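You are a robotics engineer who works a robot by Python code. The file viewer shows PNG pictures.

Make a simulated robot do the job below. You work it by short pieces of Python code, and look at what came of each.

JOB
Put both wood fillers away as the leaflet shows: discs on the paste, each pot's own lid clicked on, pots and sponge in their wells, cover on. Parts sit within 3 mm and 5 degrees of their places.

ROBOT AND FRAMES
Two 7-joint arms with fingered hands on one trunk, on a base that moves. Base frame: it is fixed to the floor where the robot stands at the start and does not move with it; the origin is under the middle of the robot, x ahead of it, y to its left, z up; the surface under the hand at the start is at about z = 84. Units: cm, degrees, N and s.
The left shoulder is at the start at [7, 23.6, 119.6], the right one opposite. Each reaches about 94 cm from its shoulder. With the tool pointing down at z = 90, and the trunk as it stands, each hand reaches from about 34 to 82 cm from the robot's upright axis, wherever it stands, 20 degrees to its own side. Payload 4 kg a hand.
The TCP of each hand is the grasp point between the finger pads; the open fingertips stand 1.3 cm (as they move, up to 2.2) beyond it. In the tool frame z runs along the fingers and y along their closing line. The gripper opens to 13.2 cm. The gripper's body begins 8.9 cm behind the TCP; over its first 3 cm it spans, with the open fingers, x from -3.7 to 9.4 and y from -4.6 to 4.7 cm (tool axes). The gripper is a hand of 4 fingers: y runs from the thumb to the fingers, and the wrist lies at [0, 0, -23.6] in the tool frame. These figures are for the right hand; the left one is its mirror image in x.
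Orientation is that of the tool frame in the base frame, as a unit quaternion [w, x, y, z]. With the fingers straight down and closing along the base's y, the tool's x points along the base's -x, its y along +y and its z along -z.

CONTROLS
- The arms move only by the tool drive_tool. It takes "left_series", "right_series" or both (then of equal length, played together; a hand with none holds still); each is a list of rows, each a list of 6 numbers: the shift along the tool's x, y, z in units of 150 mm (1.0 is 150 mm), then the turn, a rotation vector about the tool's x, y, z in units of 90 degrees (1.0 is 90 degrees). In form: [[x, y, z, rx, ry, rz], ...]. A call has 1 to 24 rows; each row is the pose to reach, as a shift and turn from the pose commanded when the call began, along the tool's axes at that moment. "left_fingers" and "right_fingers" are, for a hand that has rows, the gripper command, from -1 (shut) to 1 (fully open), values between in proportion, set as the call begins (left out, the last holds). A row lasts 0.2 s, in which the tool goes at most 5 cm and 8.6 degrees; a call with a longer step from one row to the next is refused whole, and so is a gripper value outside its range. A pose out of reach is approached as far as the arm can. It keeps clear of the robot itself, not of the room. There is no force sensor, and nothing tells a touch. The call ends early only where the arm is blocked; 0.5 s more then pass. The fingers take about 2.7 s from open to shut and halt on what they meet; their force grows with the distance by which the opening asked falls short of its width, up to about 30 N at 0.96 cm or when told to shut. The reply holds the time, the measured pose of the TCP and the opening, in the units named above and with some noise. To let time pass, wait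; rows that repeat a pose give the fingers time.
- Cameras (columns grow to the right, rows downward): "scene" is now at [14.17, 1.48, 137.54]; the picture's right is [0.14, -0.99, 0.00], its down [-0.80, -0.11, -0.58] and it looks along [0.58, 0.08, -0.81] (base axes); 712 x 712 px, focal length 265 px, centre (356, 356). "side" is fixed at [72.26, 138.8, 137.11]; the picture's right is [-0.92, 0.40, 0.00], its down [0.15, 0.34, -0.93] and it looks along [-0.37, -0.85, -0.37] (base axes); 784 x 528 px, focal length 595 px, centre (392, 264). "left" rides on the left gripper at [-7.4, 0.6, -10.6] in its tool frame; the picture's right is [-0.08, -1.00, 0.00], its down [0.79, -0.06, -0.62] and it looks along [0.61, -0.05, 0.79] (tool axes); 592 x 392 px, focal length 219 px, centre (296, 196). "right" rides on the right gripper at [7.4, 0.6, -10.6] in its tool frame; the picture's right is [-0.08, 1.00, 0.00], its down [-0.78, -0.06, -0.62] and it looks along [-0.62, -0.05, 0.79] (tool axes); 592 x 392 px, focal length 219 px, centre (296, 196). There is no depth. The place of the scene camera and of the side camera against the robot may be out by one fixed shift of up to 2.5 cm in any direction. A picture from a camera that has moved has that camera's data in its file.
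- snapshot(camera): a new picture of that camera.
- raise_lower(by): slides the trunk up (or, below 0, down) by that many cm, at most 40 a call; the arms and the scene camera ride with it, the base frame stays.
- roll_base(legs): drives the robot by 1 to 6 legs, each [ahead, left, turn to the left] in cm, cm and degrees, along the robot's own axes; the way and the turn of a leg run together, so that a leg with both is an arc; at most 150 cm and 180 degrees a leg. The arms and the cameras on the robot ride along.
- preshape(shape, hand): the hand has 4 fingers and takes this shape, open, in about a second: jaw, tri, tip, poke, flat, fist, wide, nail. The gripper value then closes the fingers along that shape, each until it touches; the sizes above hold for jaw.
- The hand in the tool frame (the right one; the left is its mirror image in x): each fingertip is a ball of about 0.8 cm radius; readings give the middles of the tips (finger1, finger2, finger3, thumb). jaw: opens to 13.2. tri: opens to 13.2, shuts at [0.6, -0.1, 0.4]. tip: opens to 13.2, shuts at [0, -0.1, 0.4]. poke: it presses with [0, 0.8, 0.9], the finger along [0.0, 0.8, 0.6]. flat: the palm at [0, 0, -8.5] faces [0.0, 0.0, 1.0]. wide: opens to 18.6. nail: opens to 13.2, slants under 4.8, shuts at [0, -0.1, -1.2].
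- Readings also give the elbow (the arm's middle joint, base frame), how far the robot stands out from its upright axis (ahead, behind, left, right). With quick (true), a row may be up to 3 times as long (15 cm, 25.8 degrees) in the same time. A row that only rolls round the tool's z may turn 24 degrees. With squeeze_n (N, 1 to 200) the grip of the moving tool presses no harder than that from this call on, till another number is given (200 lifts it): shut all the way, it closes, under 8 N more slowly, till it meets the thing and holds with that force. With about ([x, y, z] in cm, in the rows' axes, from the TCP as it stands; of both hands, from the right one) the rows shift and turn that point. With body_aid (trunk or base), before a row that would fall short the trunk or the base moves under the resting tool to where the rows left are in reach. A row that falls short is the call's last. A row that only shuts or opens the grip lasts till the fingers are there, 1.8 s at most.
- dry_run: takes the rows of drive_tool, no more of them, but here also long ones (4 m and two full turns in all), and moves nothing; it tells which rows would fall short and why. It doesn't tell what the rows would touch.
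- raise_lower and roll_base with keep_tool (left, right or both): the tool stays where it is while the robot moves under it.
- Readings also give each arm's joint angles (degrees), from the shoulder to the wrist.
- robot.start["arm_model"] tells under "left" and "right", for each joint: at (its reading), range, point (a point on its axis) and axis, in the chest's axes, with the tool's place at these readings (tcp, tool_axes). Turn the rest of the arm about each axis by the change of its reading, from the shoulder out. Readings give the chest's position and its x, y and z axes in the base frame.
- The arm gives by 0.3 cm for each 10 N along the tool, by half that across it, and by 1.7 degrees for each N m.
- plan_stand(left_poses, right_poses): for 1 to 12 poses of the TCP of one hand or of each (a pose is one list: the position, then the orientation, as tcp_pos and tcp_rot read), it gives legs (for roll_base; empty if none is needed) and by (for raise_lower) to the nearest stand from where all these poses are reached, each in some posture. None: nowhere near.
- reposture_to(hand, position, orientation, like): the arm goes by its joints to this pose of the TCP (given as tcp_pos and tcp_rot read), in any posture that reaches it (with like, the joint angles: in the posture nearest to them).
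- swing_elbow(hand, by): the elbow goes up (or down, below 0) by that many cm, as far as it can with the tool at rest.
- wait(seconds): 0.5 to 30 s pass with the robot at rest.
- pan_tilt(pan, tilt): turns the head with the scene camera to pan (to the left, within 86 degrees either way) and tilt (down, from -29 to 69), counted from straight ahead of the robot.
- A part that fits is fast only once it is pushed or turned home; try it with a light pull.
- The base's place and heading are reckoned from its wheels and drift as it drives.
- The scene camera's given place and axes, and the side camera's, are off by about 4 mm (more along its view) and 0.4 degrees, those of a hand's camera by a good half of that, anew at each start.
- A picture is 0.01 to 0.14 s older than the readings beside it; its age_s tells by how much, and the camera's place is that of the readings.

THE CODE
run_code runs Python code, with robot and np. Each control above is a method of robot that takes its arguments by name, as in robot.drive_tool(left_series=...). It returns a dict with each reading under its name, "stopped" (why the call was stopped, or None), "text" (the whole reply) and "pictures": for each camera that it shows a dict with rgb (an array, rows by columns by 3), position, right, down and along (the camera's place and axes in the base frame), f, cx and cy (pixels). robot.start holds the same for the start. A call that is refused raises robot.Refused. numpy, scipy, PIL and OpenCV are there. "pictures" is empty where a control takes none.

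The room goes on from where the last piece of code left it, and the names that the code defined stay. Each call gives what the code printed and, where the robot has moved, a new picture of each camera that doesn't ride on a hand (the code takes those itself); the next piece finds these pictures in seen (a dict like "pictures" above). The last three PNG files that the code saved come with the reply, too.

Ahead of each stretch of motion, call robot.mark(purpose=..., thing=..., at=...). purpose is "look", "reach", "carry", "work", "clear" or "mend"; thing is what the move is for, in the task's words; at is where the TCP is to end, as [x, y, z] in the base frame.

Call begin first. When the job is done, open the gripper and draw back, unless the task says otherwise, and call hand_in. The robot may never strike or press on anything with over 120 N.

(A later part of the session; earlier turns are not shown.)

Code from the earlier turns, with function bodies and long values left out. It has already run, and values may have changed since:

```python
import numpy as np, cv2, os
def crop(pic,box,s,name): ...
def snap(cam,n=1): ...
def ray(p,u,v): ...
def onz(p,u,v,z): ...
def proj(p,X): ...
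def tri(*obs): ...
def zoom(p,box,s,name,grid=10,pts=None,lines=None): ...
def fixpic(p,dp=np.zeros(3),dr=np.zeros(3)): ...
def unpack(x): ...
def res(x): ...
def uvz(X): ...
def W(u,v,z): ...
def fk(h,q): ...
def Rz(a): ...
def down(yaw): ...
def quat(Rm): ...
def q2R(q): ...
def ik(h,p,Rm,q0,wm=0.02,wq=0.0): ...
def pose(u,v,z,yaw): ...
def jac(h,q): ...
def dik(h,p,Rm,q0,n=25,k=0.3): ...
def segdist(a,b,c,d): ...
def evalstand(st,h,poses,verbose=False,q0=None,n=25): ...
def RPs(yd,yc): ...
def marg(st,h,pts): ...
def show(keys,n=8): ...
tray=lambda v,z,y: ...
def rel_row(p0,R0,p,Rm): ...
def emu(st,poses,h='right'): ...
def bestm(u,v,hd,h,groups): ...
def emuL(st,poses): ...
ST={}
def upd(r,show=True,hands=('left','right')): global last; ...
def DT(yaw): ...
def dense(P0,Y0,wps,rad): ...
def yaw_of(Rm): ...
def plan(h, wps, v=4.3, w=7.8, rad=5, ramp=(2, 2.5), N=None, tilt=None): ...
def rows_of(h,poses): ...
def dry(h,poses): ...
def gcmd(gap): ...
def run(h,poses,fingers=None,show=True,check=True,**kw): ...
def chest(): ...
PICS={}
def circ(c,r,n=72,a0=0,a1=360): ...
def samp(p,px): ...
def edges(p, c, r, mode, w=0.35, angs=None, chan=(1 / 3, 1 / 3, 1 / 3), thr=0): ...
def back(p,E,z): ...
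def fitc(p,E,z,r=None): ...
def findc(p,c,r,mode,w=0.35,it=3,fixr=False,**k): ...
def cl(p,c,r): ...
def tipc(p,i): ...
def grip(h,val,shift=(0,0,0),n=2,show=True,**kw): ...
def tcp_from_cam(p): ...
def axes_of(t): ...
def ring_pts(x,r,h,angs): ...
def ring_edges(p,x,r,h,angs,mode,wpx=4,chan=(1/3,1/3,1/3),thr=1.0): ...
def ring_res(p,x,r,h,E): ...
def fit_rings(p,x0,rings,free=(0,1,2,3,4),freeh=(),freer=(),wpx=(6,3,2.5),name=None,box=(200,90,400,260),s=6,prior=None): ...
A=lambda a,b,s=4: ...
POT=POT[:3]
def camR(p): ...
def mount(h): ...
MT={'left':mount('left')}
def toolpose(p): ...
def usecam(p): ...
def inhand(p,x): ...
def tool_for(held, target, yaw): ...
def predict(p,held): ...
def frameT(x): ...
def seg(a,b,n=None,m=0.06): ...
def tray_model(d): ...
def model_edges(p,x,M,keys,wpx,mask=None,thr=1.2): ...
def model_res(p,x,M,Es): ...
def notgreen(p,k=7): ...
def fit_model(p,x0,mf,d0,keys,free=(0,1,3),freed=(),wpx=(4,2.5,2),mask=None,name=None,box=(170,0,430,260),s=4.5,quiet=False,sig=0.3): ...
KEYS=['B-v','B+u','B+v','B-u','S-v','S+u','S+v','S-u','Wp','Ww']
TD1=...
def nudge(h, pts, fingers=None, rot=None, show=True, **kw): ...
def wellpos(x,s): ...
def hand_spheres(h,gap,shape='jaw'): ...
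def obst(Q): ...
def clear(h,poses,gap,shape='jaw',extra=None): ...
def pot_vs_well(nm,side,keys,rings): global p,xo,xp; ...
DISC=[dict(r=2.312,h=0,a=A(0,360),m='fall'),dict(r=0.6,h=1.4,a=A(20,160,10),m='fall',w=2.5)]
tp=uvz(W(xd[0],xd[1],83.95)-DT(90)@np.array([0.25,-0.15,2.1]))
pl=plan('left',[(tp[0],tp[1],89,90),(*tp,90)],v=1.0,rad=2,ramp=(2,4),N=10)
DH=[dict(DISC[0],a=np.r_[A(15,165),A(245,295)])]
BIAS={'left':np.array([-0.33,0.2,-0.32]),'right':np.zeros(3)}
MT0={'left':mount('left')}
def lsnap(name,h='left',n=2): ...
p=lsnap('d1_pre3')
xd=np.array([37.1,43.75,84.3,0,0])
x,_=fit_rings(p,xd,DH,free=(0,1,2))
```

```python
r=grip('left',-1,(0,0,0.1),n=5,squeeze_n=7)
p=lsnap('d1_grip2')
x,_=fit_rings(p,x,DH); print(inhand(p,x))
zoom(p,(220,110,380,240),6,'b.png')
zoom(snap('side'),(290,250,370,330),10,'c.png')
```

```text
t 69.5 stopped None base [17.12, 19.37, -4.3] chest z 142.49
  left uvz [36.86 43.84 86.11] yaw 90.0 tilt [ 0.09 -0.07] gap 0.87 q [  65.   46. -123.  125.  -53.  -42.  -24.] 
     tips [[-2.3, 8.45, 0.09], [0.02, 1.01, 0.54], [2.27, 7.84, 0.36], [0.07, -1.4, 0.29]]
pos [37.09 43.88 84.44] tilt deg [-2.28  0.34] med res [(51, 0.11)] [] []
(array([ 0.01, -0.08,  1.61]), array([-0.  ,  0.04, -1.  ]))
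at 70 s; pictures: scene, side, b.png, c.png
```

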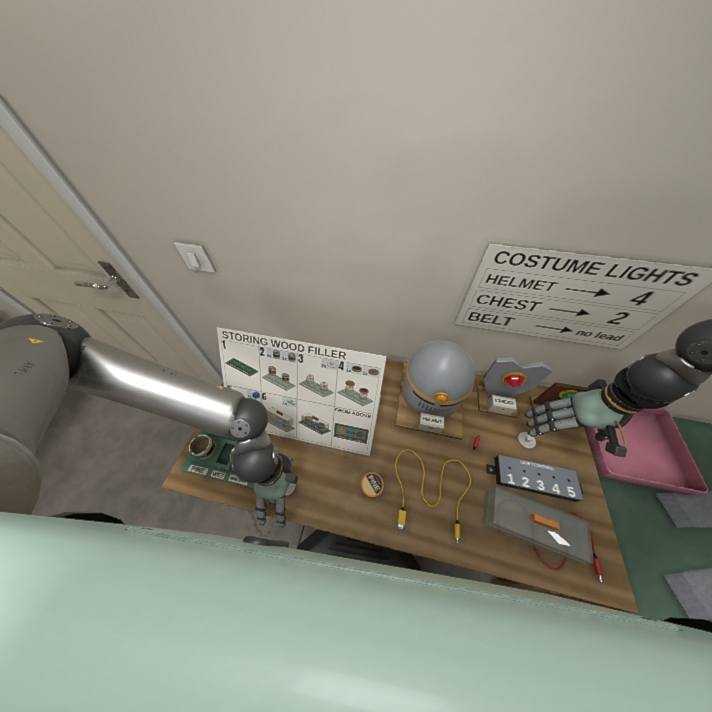

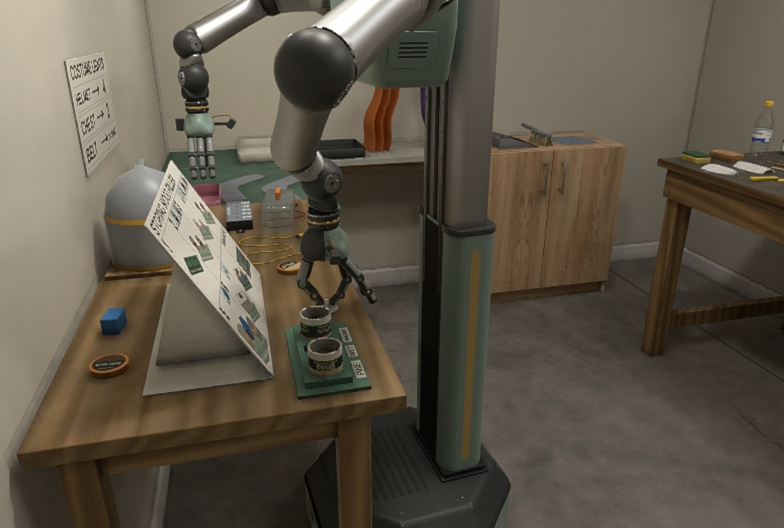

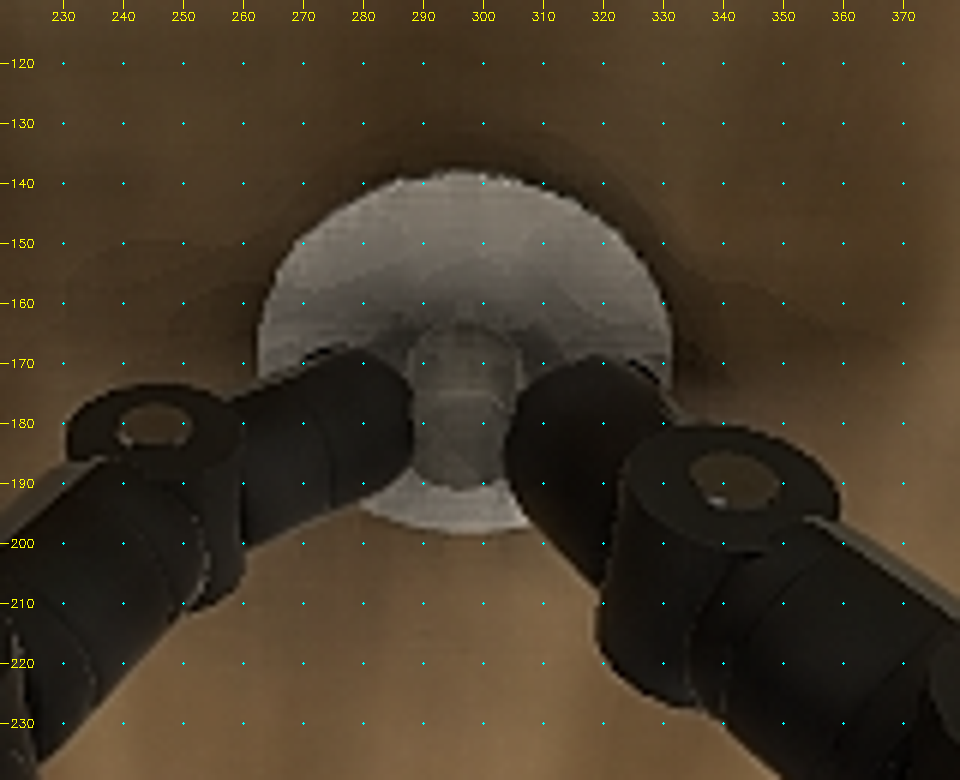

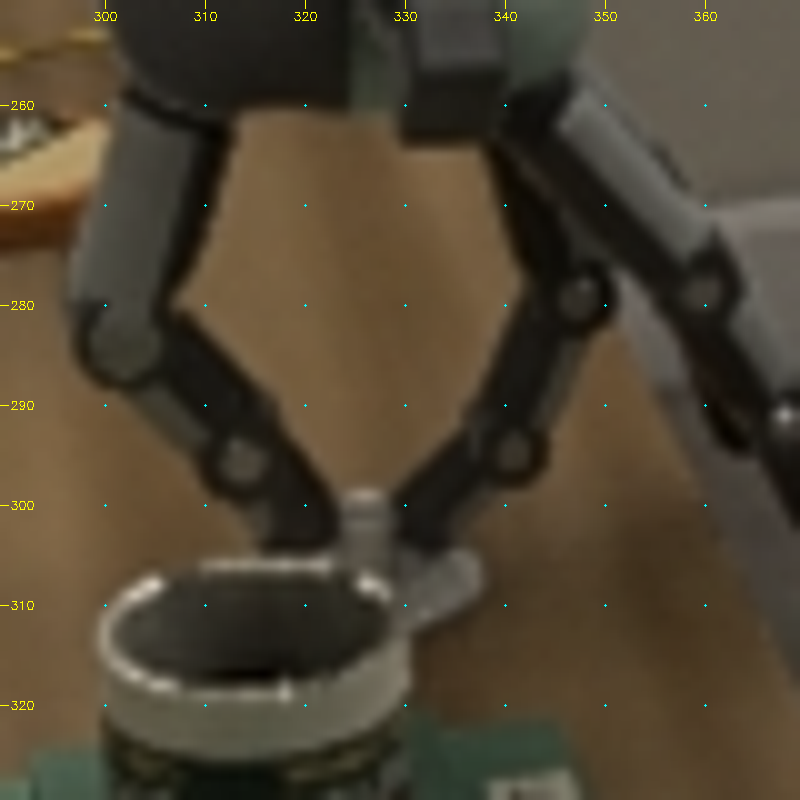

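```python
held=inhand(p,x)
robot.mark(purpose='carry',thing='near disc',at=list(W(40.6,67.9,90.6)))
r=nudge('left',[(0,0,0.4),(0,0,1.1),(0,0,2.0)])
p=lsnap('d1_lift')
x,_=fit_rings(p,predict(p,held),DH); h2=inhand(p,x); print(h2); usecam(p)
zoom(p,(220,110,380,240),6,'b.png')
if abs(h2[0][2]-held[0][2])<0.25:
    held=h2; s=uvz(ST['left']['p'])
    tp,w=tool_for(held,(40.68,67.92,91.0),90); print(tp,np.degrees(w))
    pl=plan('left',[(s[0],s[1],95,90),(tp[0],tp[1],95,90),(*tp,90)],rad=[4,2],v=3.8,ramp=(2,4),tilt=w)
    r=run('left',pl)
    p=lsnap('d1_over')
    zoom(p,(200,70,400,260),5,'a.png')
    zoom(snap('side'),(280,290,400,390),9,'c.png')
```

```text
t 70.5 stopped None base [17.12, 19.37, -4.3] chest z 142.36
  left uvz [37.01 43.8  88.1 ] yaw 90.2 tilt [ 0.09 -0.07] gap 0.87 q [  69.   46. -124.  129.  -56.  -41.  -20.] 
     tips [[-2.27, 8.04, 0.33], [0.02, 1.01, 0.54], [2.27, 7.84, 0.36], [0.07, -1.4, 0.29]]
pos [37.1  43.79 86.38] tilt deg [-1.98  1.75] med res [(50, 0.14)] [] []
(array([ 0.01, -0.07,  1.67]), array([-0.03,  0.03, -1.  ]))
[40.67 67.89 92.67] [ 1.77  1.64 -0.  ]
t 73.2 stopped None base [17.12, 19.37, -4.3] chest z 142.52
  left uvz [40.49 68.03 92.73] yaw 89.9 tilt [-1.92  1.81] gap 0.86 q [  81.   85. -120.  118.  -58.  -19.  -66.] 
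     tips [[-2.27, 8.04, 0.33], [0.02, 1.01, 0.54], [2.27, 7.84, 0.36], [0.07, -1.4, 0.29]]
at 73 s; pictures: scene, side, b.png, a.png, c.png
```

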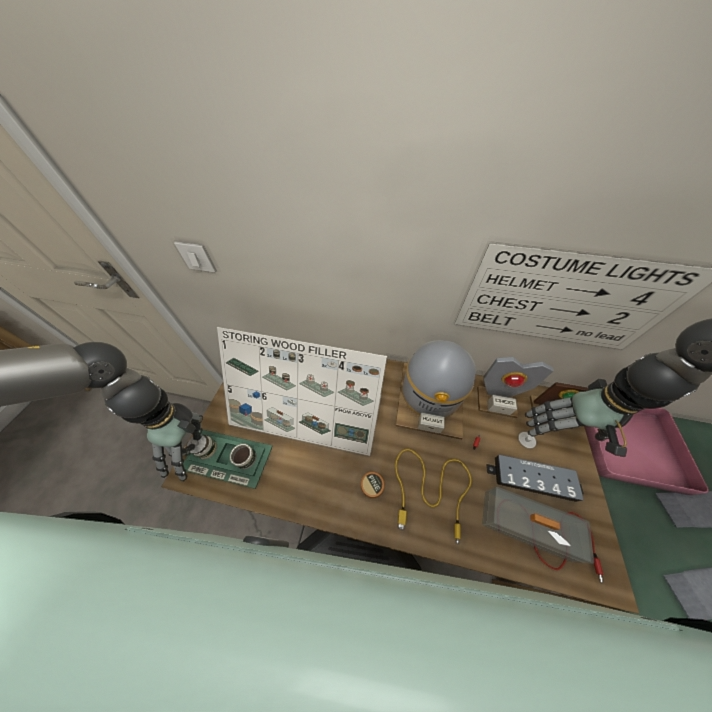

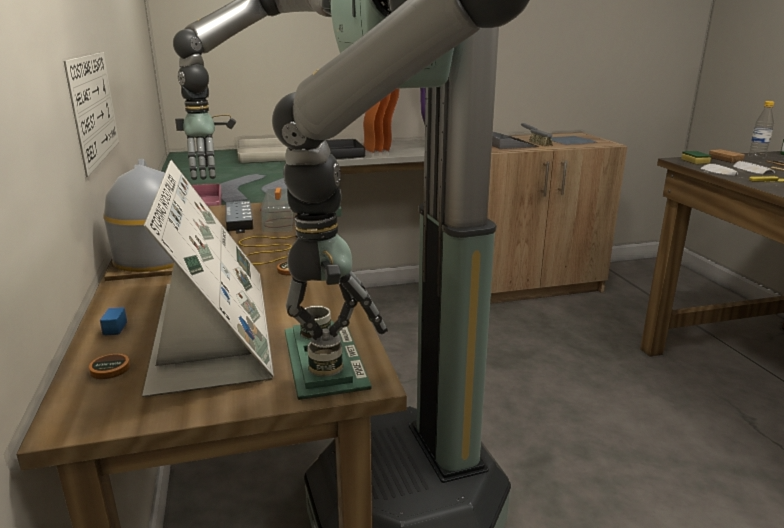

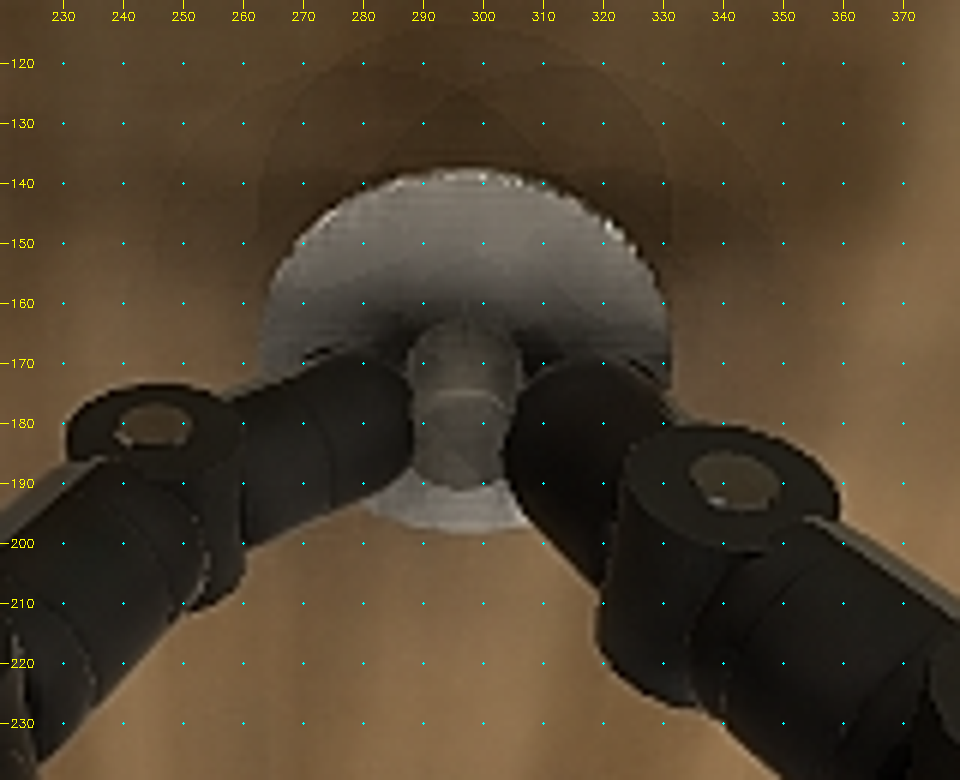

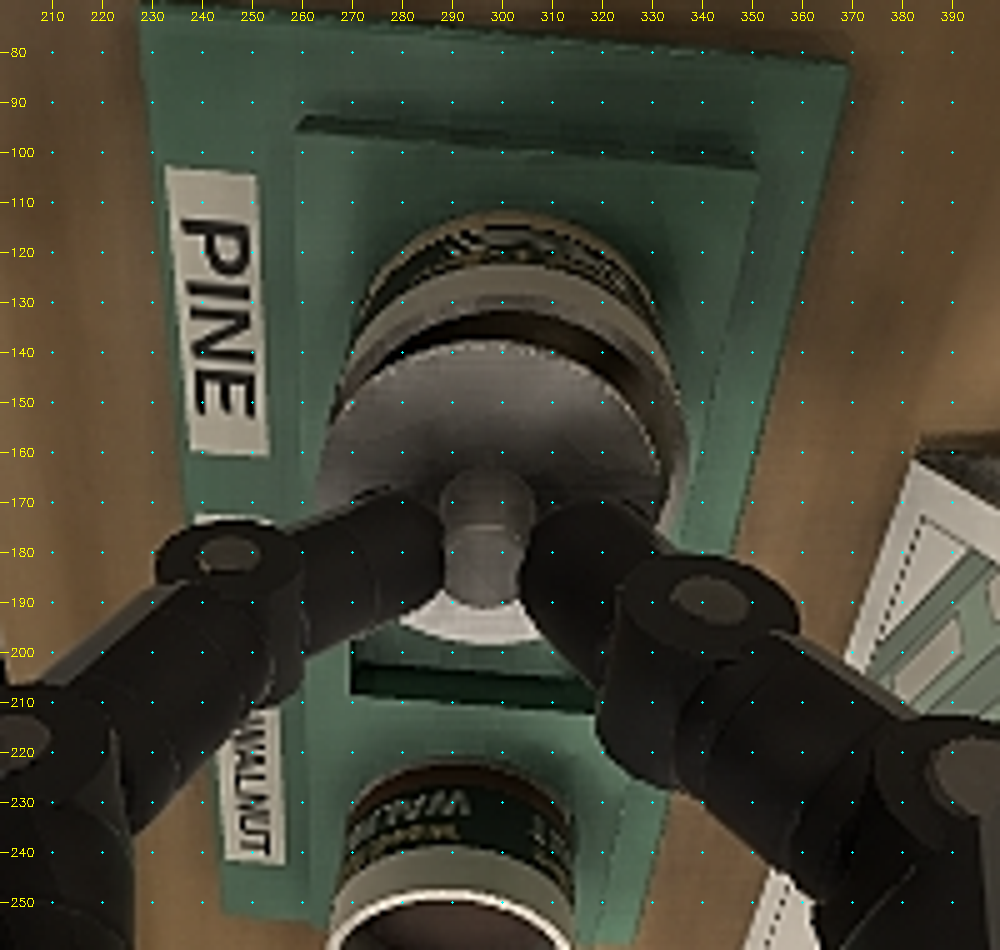

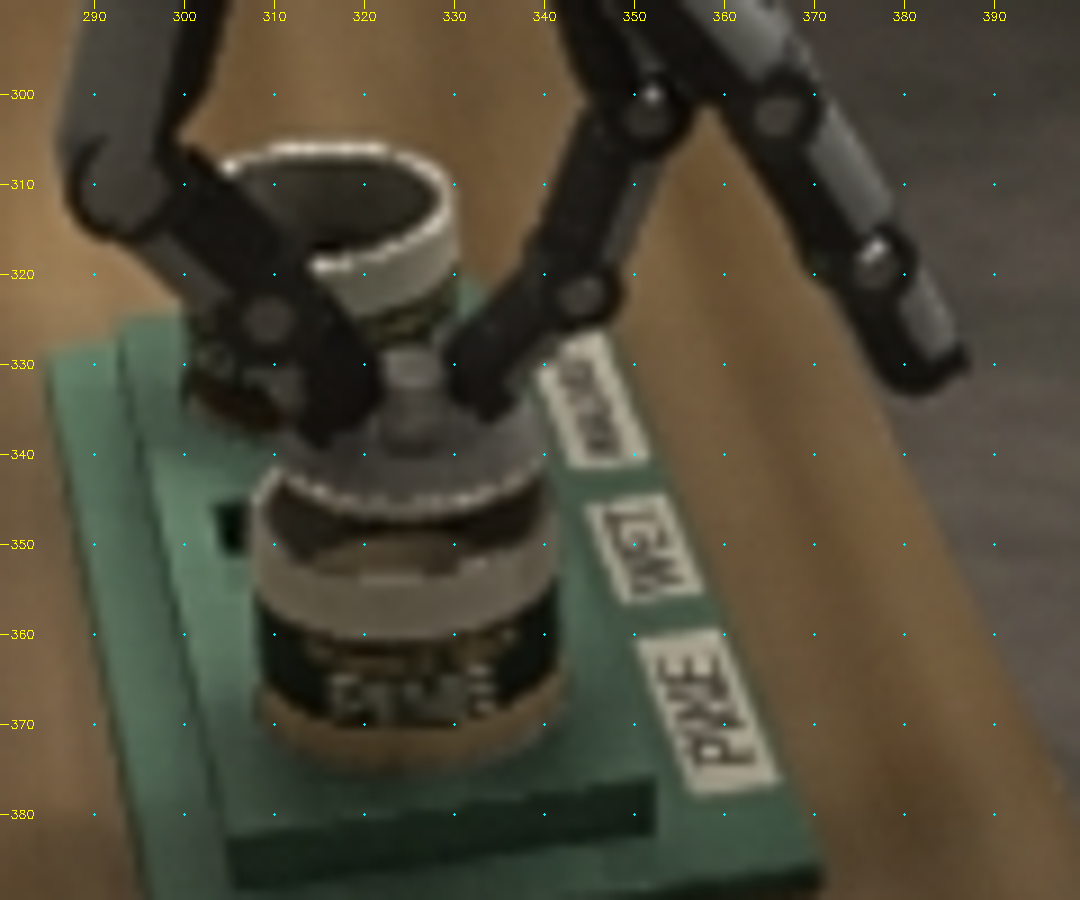

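```python
xo=np.array([40.7,62.07,86.08,0,0,0.])
KP=[k for k in KEYS if k not in('Wp','Ww')]
xo,_=fit_model(p,xo,tray_model,TD1,KP,free=(0,1,2,3,4,5),mask=notgreen(p,3),name='a.png',box=(170,40,430,300)); wpz=wellpos(xo,1); print('well',wpz)
xr,_=fit_rings(p,np.r_[wpz+[0.03,0.03,3.74],xo[4:6]],[dict(POT[0],a=A(20,125)),POT[2]],free=(0,1),wpx=(3,2))
x,_=fit_rings(p,predict(p,held),[dict(DISC[0],a=A(30,130),m='fall',w=2),dict(DISC[0],a=A(245,295),w=2)],free=(0,1),name='b.png',box=(240,100,360,220),s=8); print(inhand(p,x),'pred',predict(p,held))
print('pot - disc',xr[:3]-x[:3])
```

```text
pose [40.72 62.12 86.15] yaw,tilt [ 0.08 -0.03  0.27] dims  {'B+u': (27, 0.03, 0.28), 'B+v': (20, -0.04, 0.09), 'B-u': (37, 0.05, 0.12), 'S-v': (14, 0.01, 0.14), 'S-u': (3, 0.01, 0.01)}
well [40.71 67.96 86.13]
pos [40.72 68.01 89.87] tilt deg [-0.03  0.27] med res [(27, 0.11), (28, 0.16)] [] []
pos [40.5  68.16 91.12] tilt deg [ 0.03 -0.21] med res [(26, 0.14), (13, 0.23)] [] []
(array([-0.  , -0.1 ,  1.67]), array([-0.03,  0.03, -1.  ])) pred [40.47 68.14 91.12  0.   -0.  ]
pot - disc [ 0.22 -0.15 -1.26]
at 73 s; pictures: a.png, b.png
```

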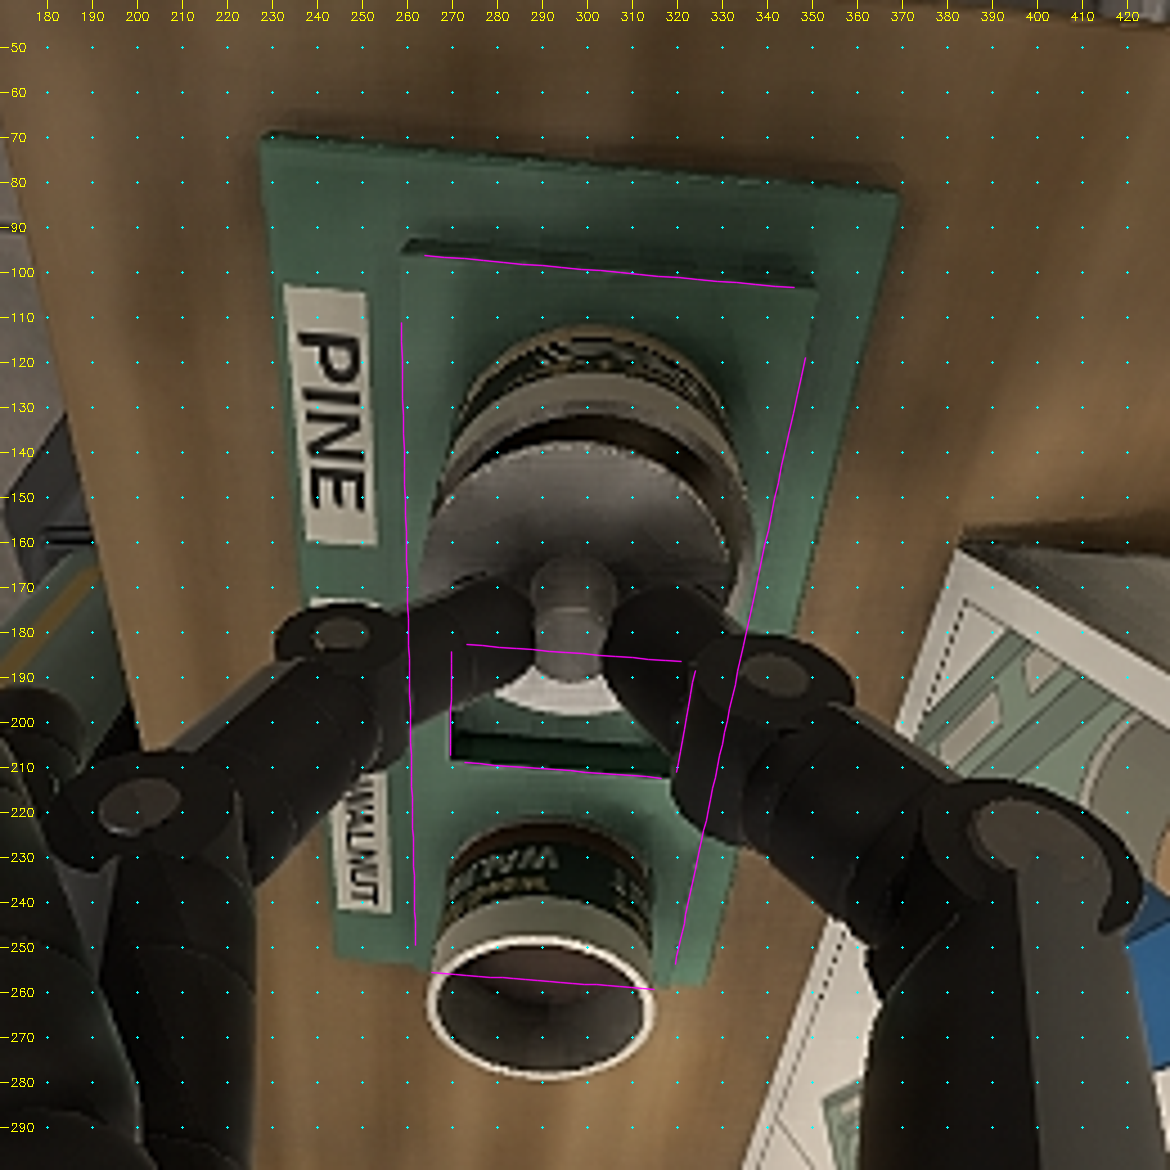

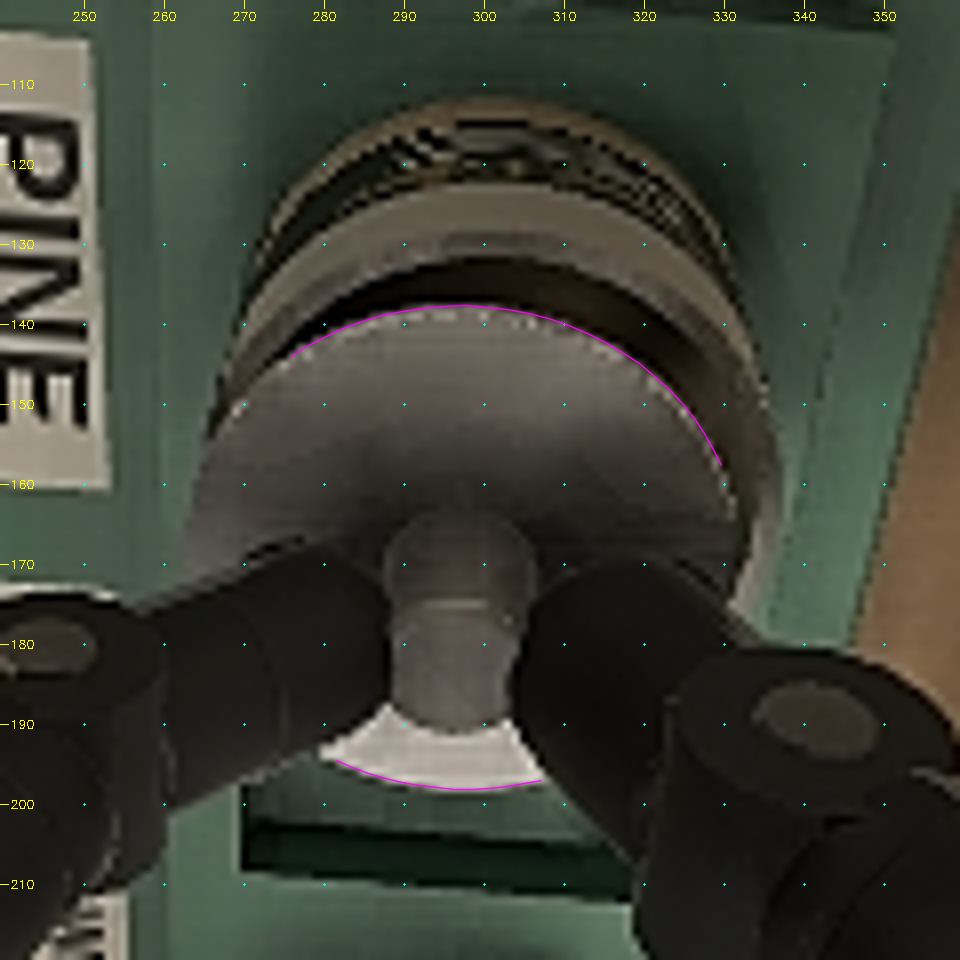

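```python
held=inhand(p,x)
def disc_vs_pot(nm,side,h='left',keys=KP,off=(0.03,0.03),arcs=None):
    global xo,xr,p,x
    p=lsnap(nm,h)
    xo,_=fit_model(p,xo,tray_model,TD1,keys,free=(0,1,2,3,4,5),mask=notgreen(p,3),quiet=True); wpz=wellpos(xo,side)
    xr,_=fit_rings(p,np.r_[wpz+[off[0],off[1],3.74],xo[4:6]],arcs or [POT[2]],free=(0,1),wpx=(3,2))
    x=predict(p,held); print('well',wpz,'pot-disc',xr[:3]-x[:3]); return xr[:3]-x[:3]
r=nudge('left',[(0.14,-0.08,-0.3),(0.21,-0.12,-0.6),(0.21,-0.12,-0.8)])
d=disc_vs_pot('d1_in0',1)
zoom(p,(240,100,360,220),8,'b.png',lines=[proj(p,ring_pts(x,2.312,0,A(0,360))),proj(p,ring_pts(xr,2.4,0,A(0,360)))])
```

```text
t 74.3 stopped None base [17.12, 19.37, -4.3] chest z 142.52
  left uvz [40.68 67.71 91.98] yaw 89.9 tilt [-1.76  1.82] gap 0.86 q [  80.   84. -120.  117.  -56.  -19.  -66.] 
     tips [[-2.27, 8.04, 0.33], [0.02, 1.01, 0.54], [2.27, 7.84, 0.36], [0.07, -1.4, 0.29]]
pos [40.66 67.92 89.7 ] tilt deg [-0.03  0.4 ] med res [(28, 0.11)] [] []
well [40.64 67.85 85.96] pot-disc [-0.08  0.09 -0.49]
at 74 s; pictures: scene, side, b.png
```

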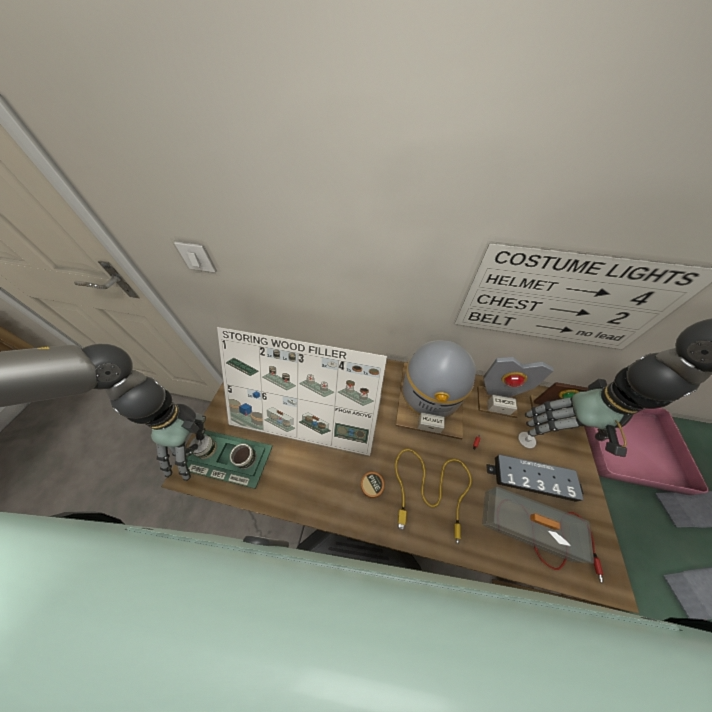

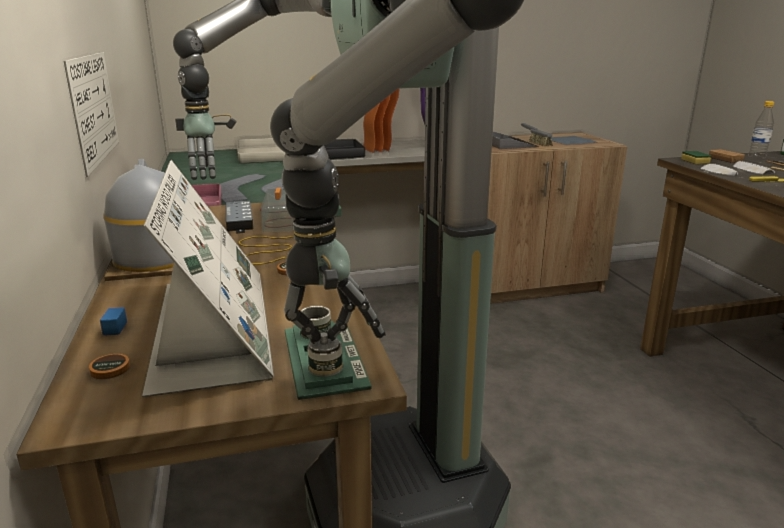

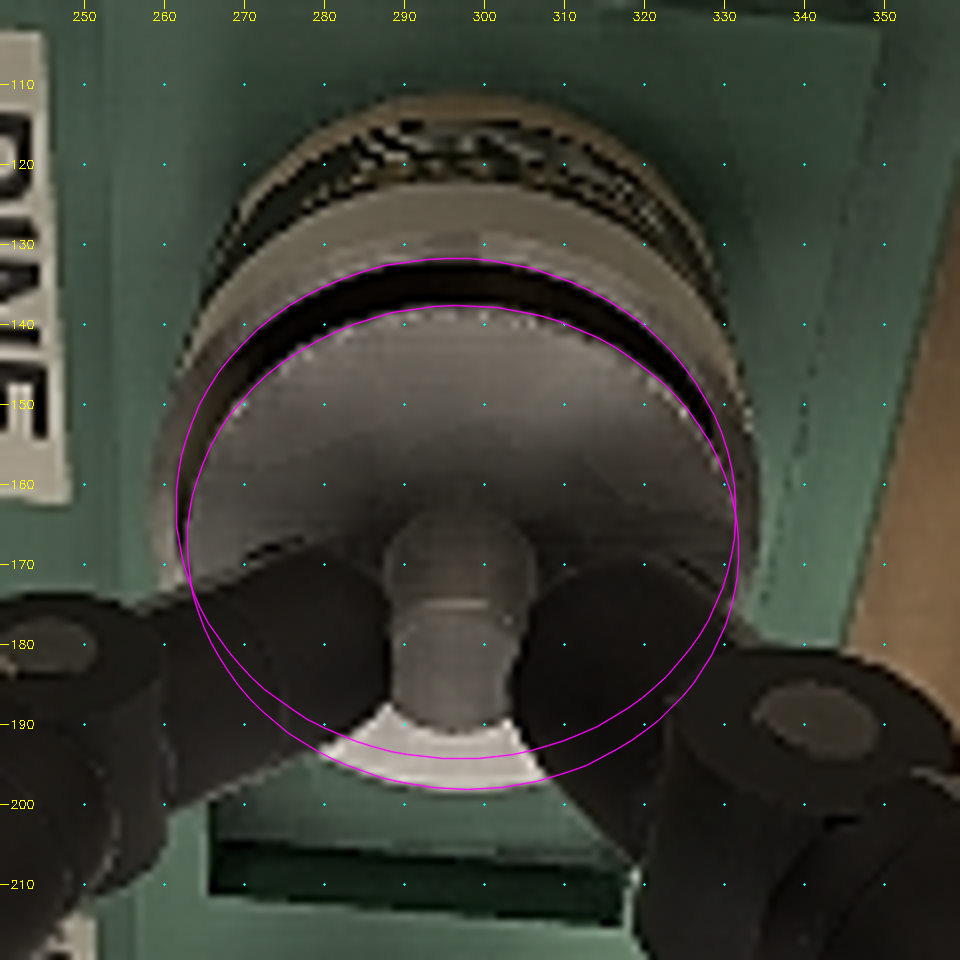

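```python
r=nudge('left',[(-0.09,0.11,-0.15),(-0.09,0.11,-0.4),(-0.09,0.11,-0.65),(-0.09,0.11,-0.9)])
d=disc_vs_pot('d1_in1',1)
zoom(p,(240,100,360,220),8,'b.png')
zoom(snap('side'),(280,290,400,390),9,'c.png')
```

```text
t 75.4 stopped None base [17.12, 19.37, -4.3] chest z 142.52
  left uvz [40.59 68.12 91.05] yaw 90.0 tilt [-1.92  1.8 ] gap 0.86 q [  79.   83. -121.  116.  -54.  -19.  -67.] 
     tips [[-2.27, 8.04, 0.33], [0.02, 1.01, 0.54], [2.27, 7.84, 0.36], [0.07, -1.4, 0.29]]
pos [40.65 67.93 89.76] tilt deg [-0.09  0.48] med res [(28, 0.11)] [] []
well [40.67 67.86 86.02] pot-disc [ 0.02 -0.16  0.38]
at 75 s; pictures: scene, side, b.png, c.png
```

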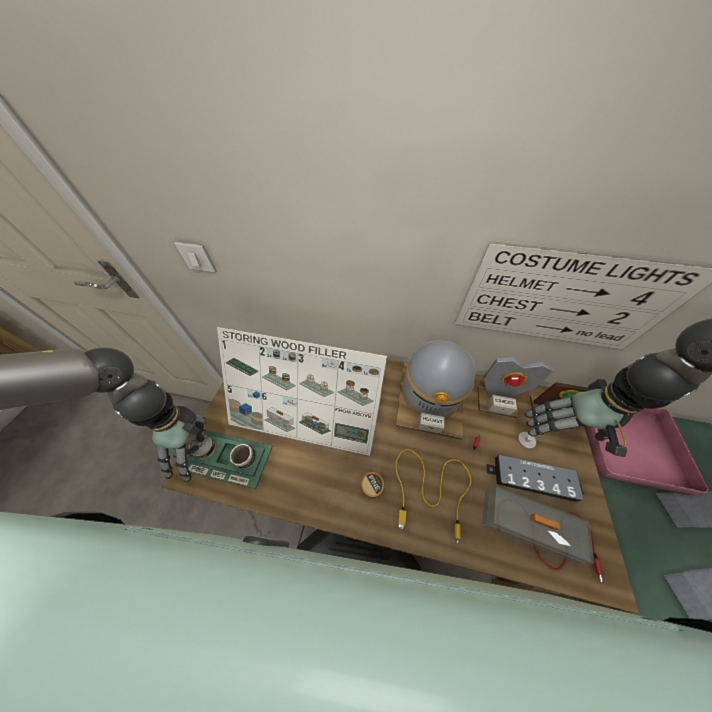

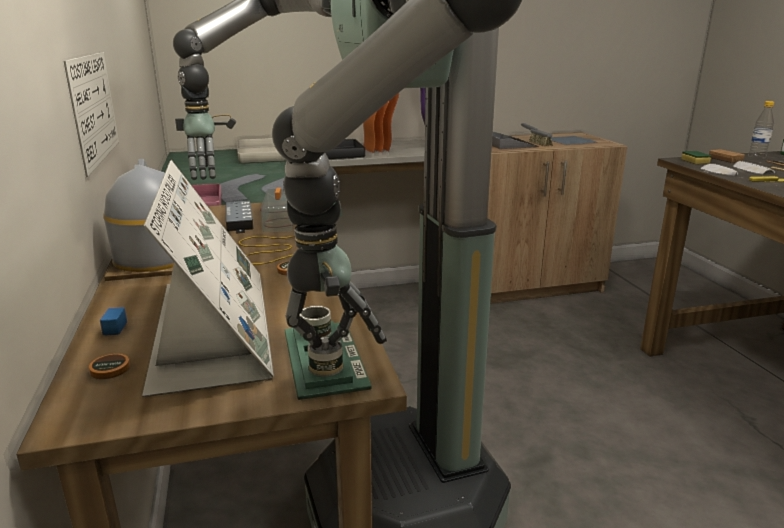

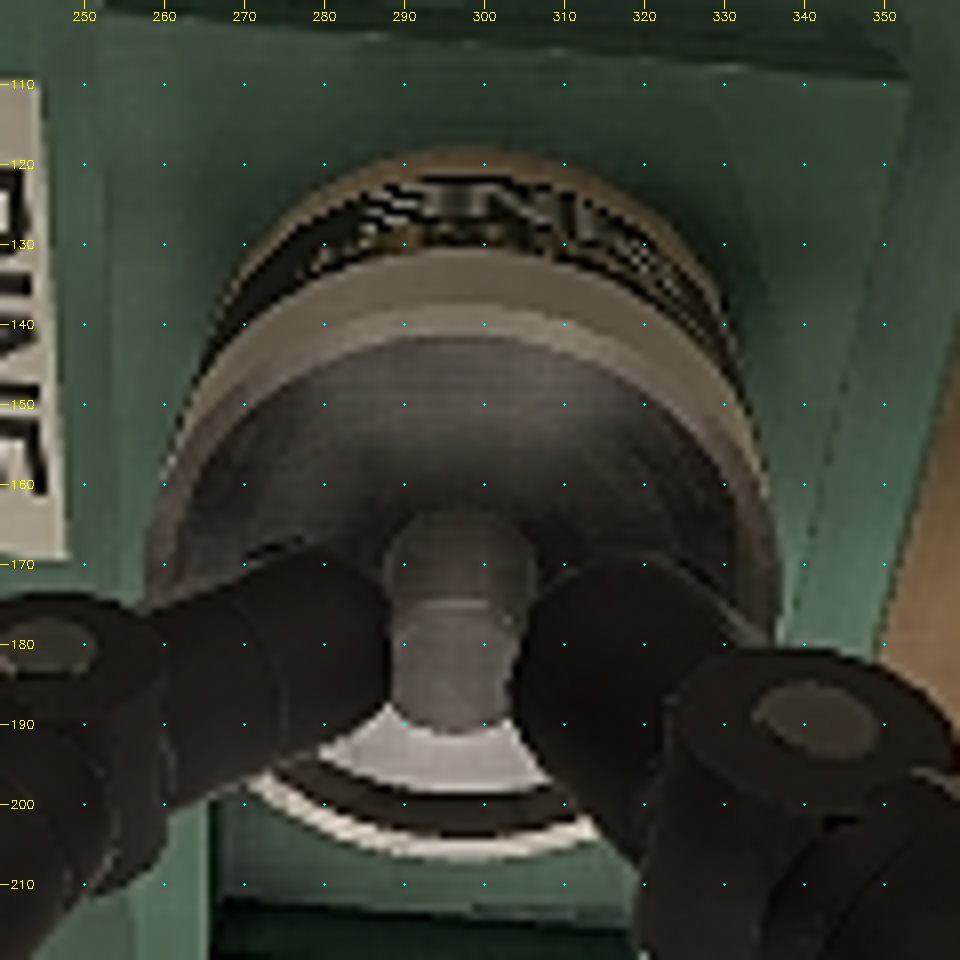

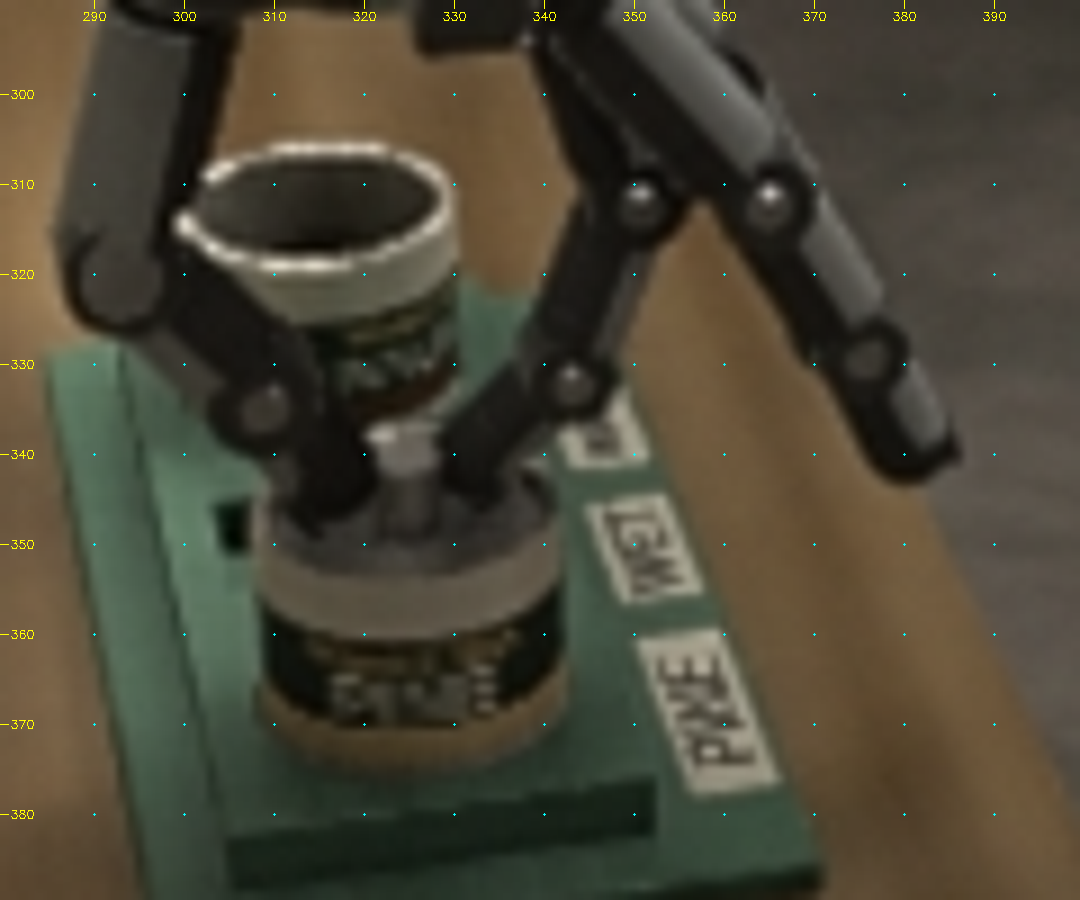

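```python
r=nudge('left',[(0,-0.04,-0.3),(0,-0.05,-0.58),(0,-0.05,-0.75)])
d=disc_vs_pot('d1_in2',1)
zoom(snap('side'),(280,290,400,390),9,'b.png')
robot.mark(purpose='clear',thing='near disc',at=list(W(40.6,68,96)))
r=grip('left',gcmd(1.65),n=2)
p=lsnap('d1_rel')
zoom(p,(240,100,360,220),8,'a.png')
zoom(snap('side'),(280,290,400,390),9,'c.png')
```

```text
t 76.3 stopped None base [17.12, 19.37, -4.3] chest z 142.52
  left uvz [40.71 67.78 90.21] yaw 90.0 tilt [-1.84  1.73] gap 0.85 q [  78.   82. -121.  115.  -53.  -19.  -67.] 
     tips [[-2.27, 8.04, 0.33], [0.02, 1.01, 0.54], [2.27, 7.84, 0.36], [0.07, -1.4, 0.29]]
pos [40.76 67.88 89.8 ] tilt deg [-0.04  0.42] med res [(28, 0.13)] [] []
well [40.69 67.85 86.06] pot-disc [ 0.02 -0.01  1.14]
t 78.0 stopped None base [17.12, 19.37, -4.3] chest z 142.52
  left uvz [40.66 67.92 90.27] yaw 90.0 tilt [-1.84  1.73] gap 1.75 q [  78.   82. -121.  115.  -53.  -19.  -67.] 
     tips [[-2.27, 8.04, 0.33], [0.03, 1.31, 0.36], [2.27, 7.84, 0.36], [-0.05, -1.74, 0.18]]
at 78 s; pictures: scene, side, b.png, a.png, c.png
```

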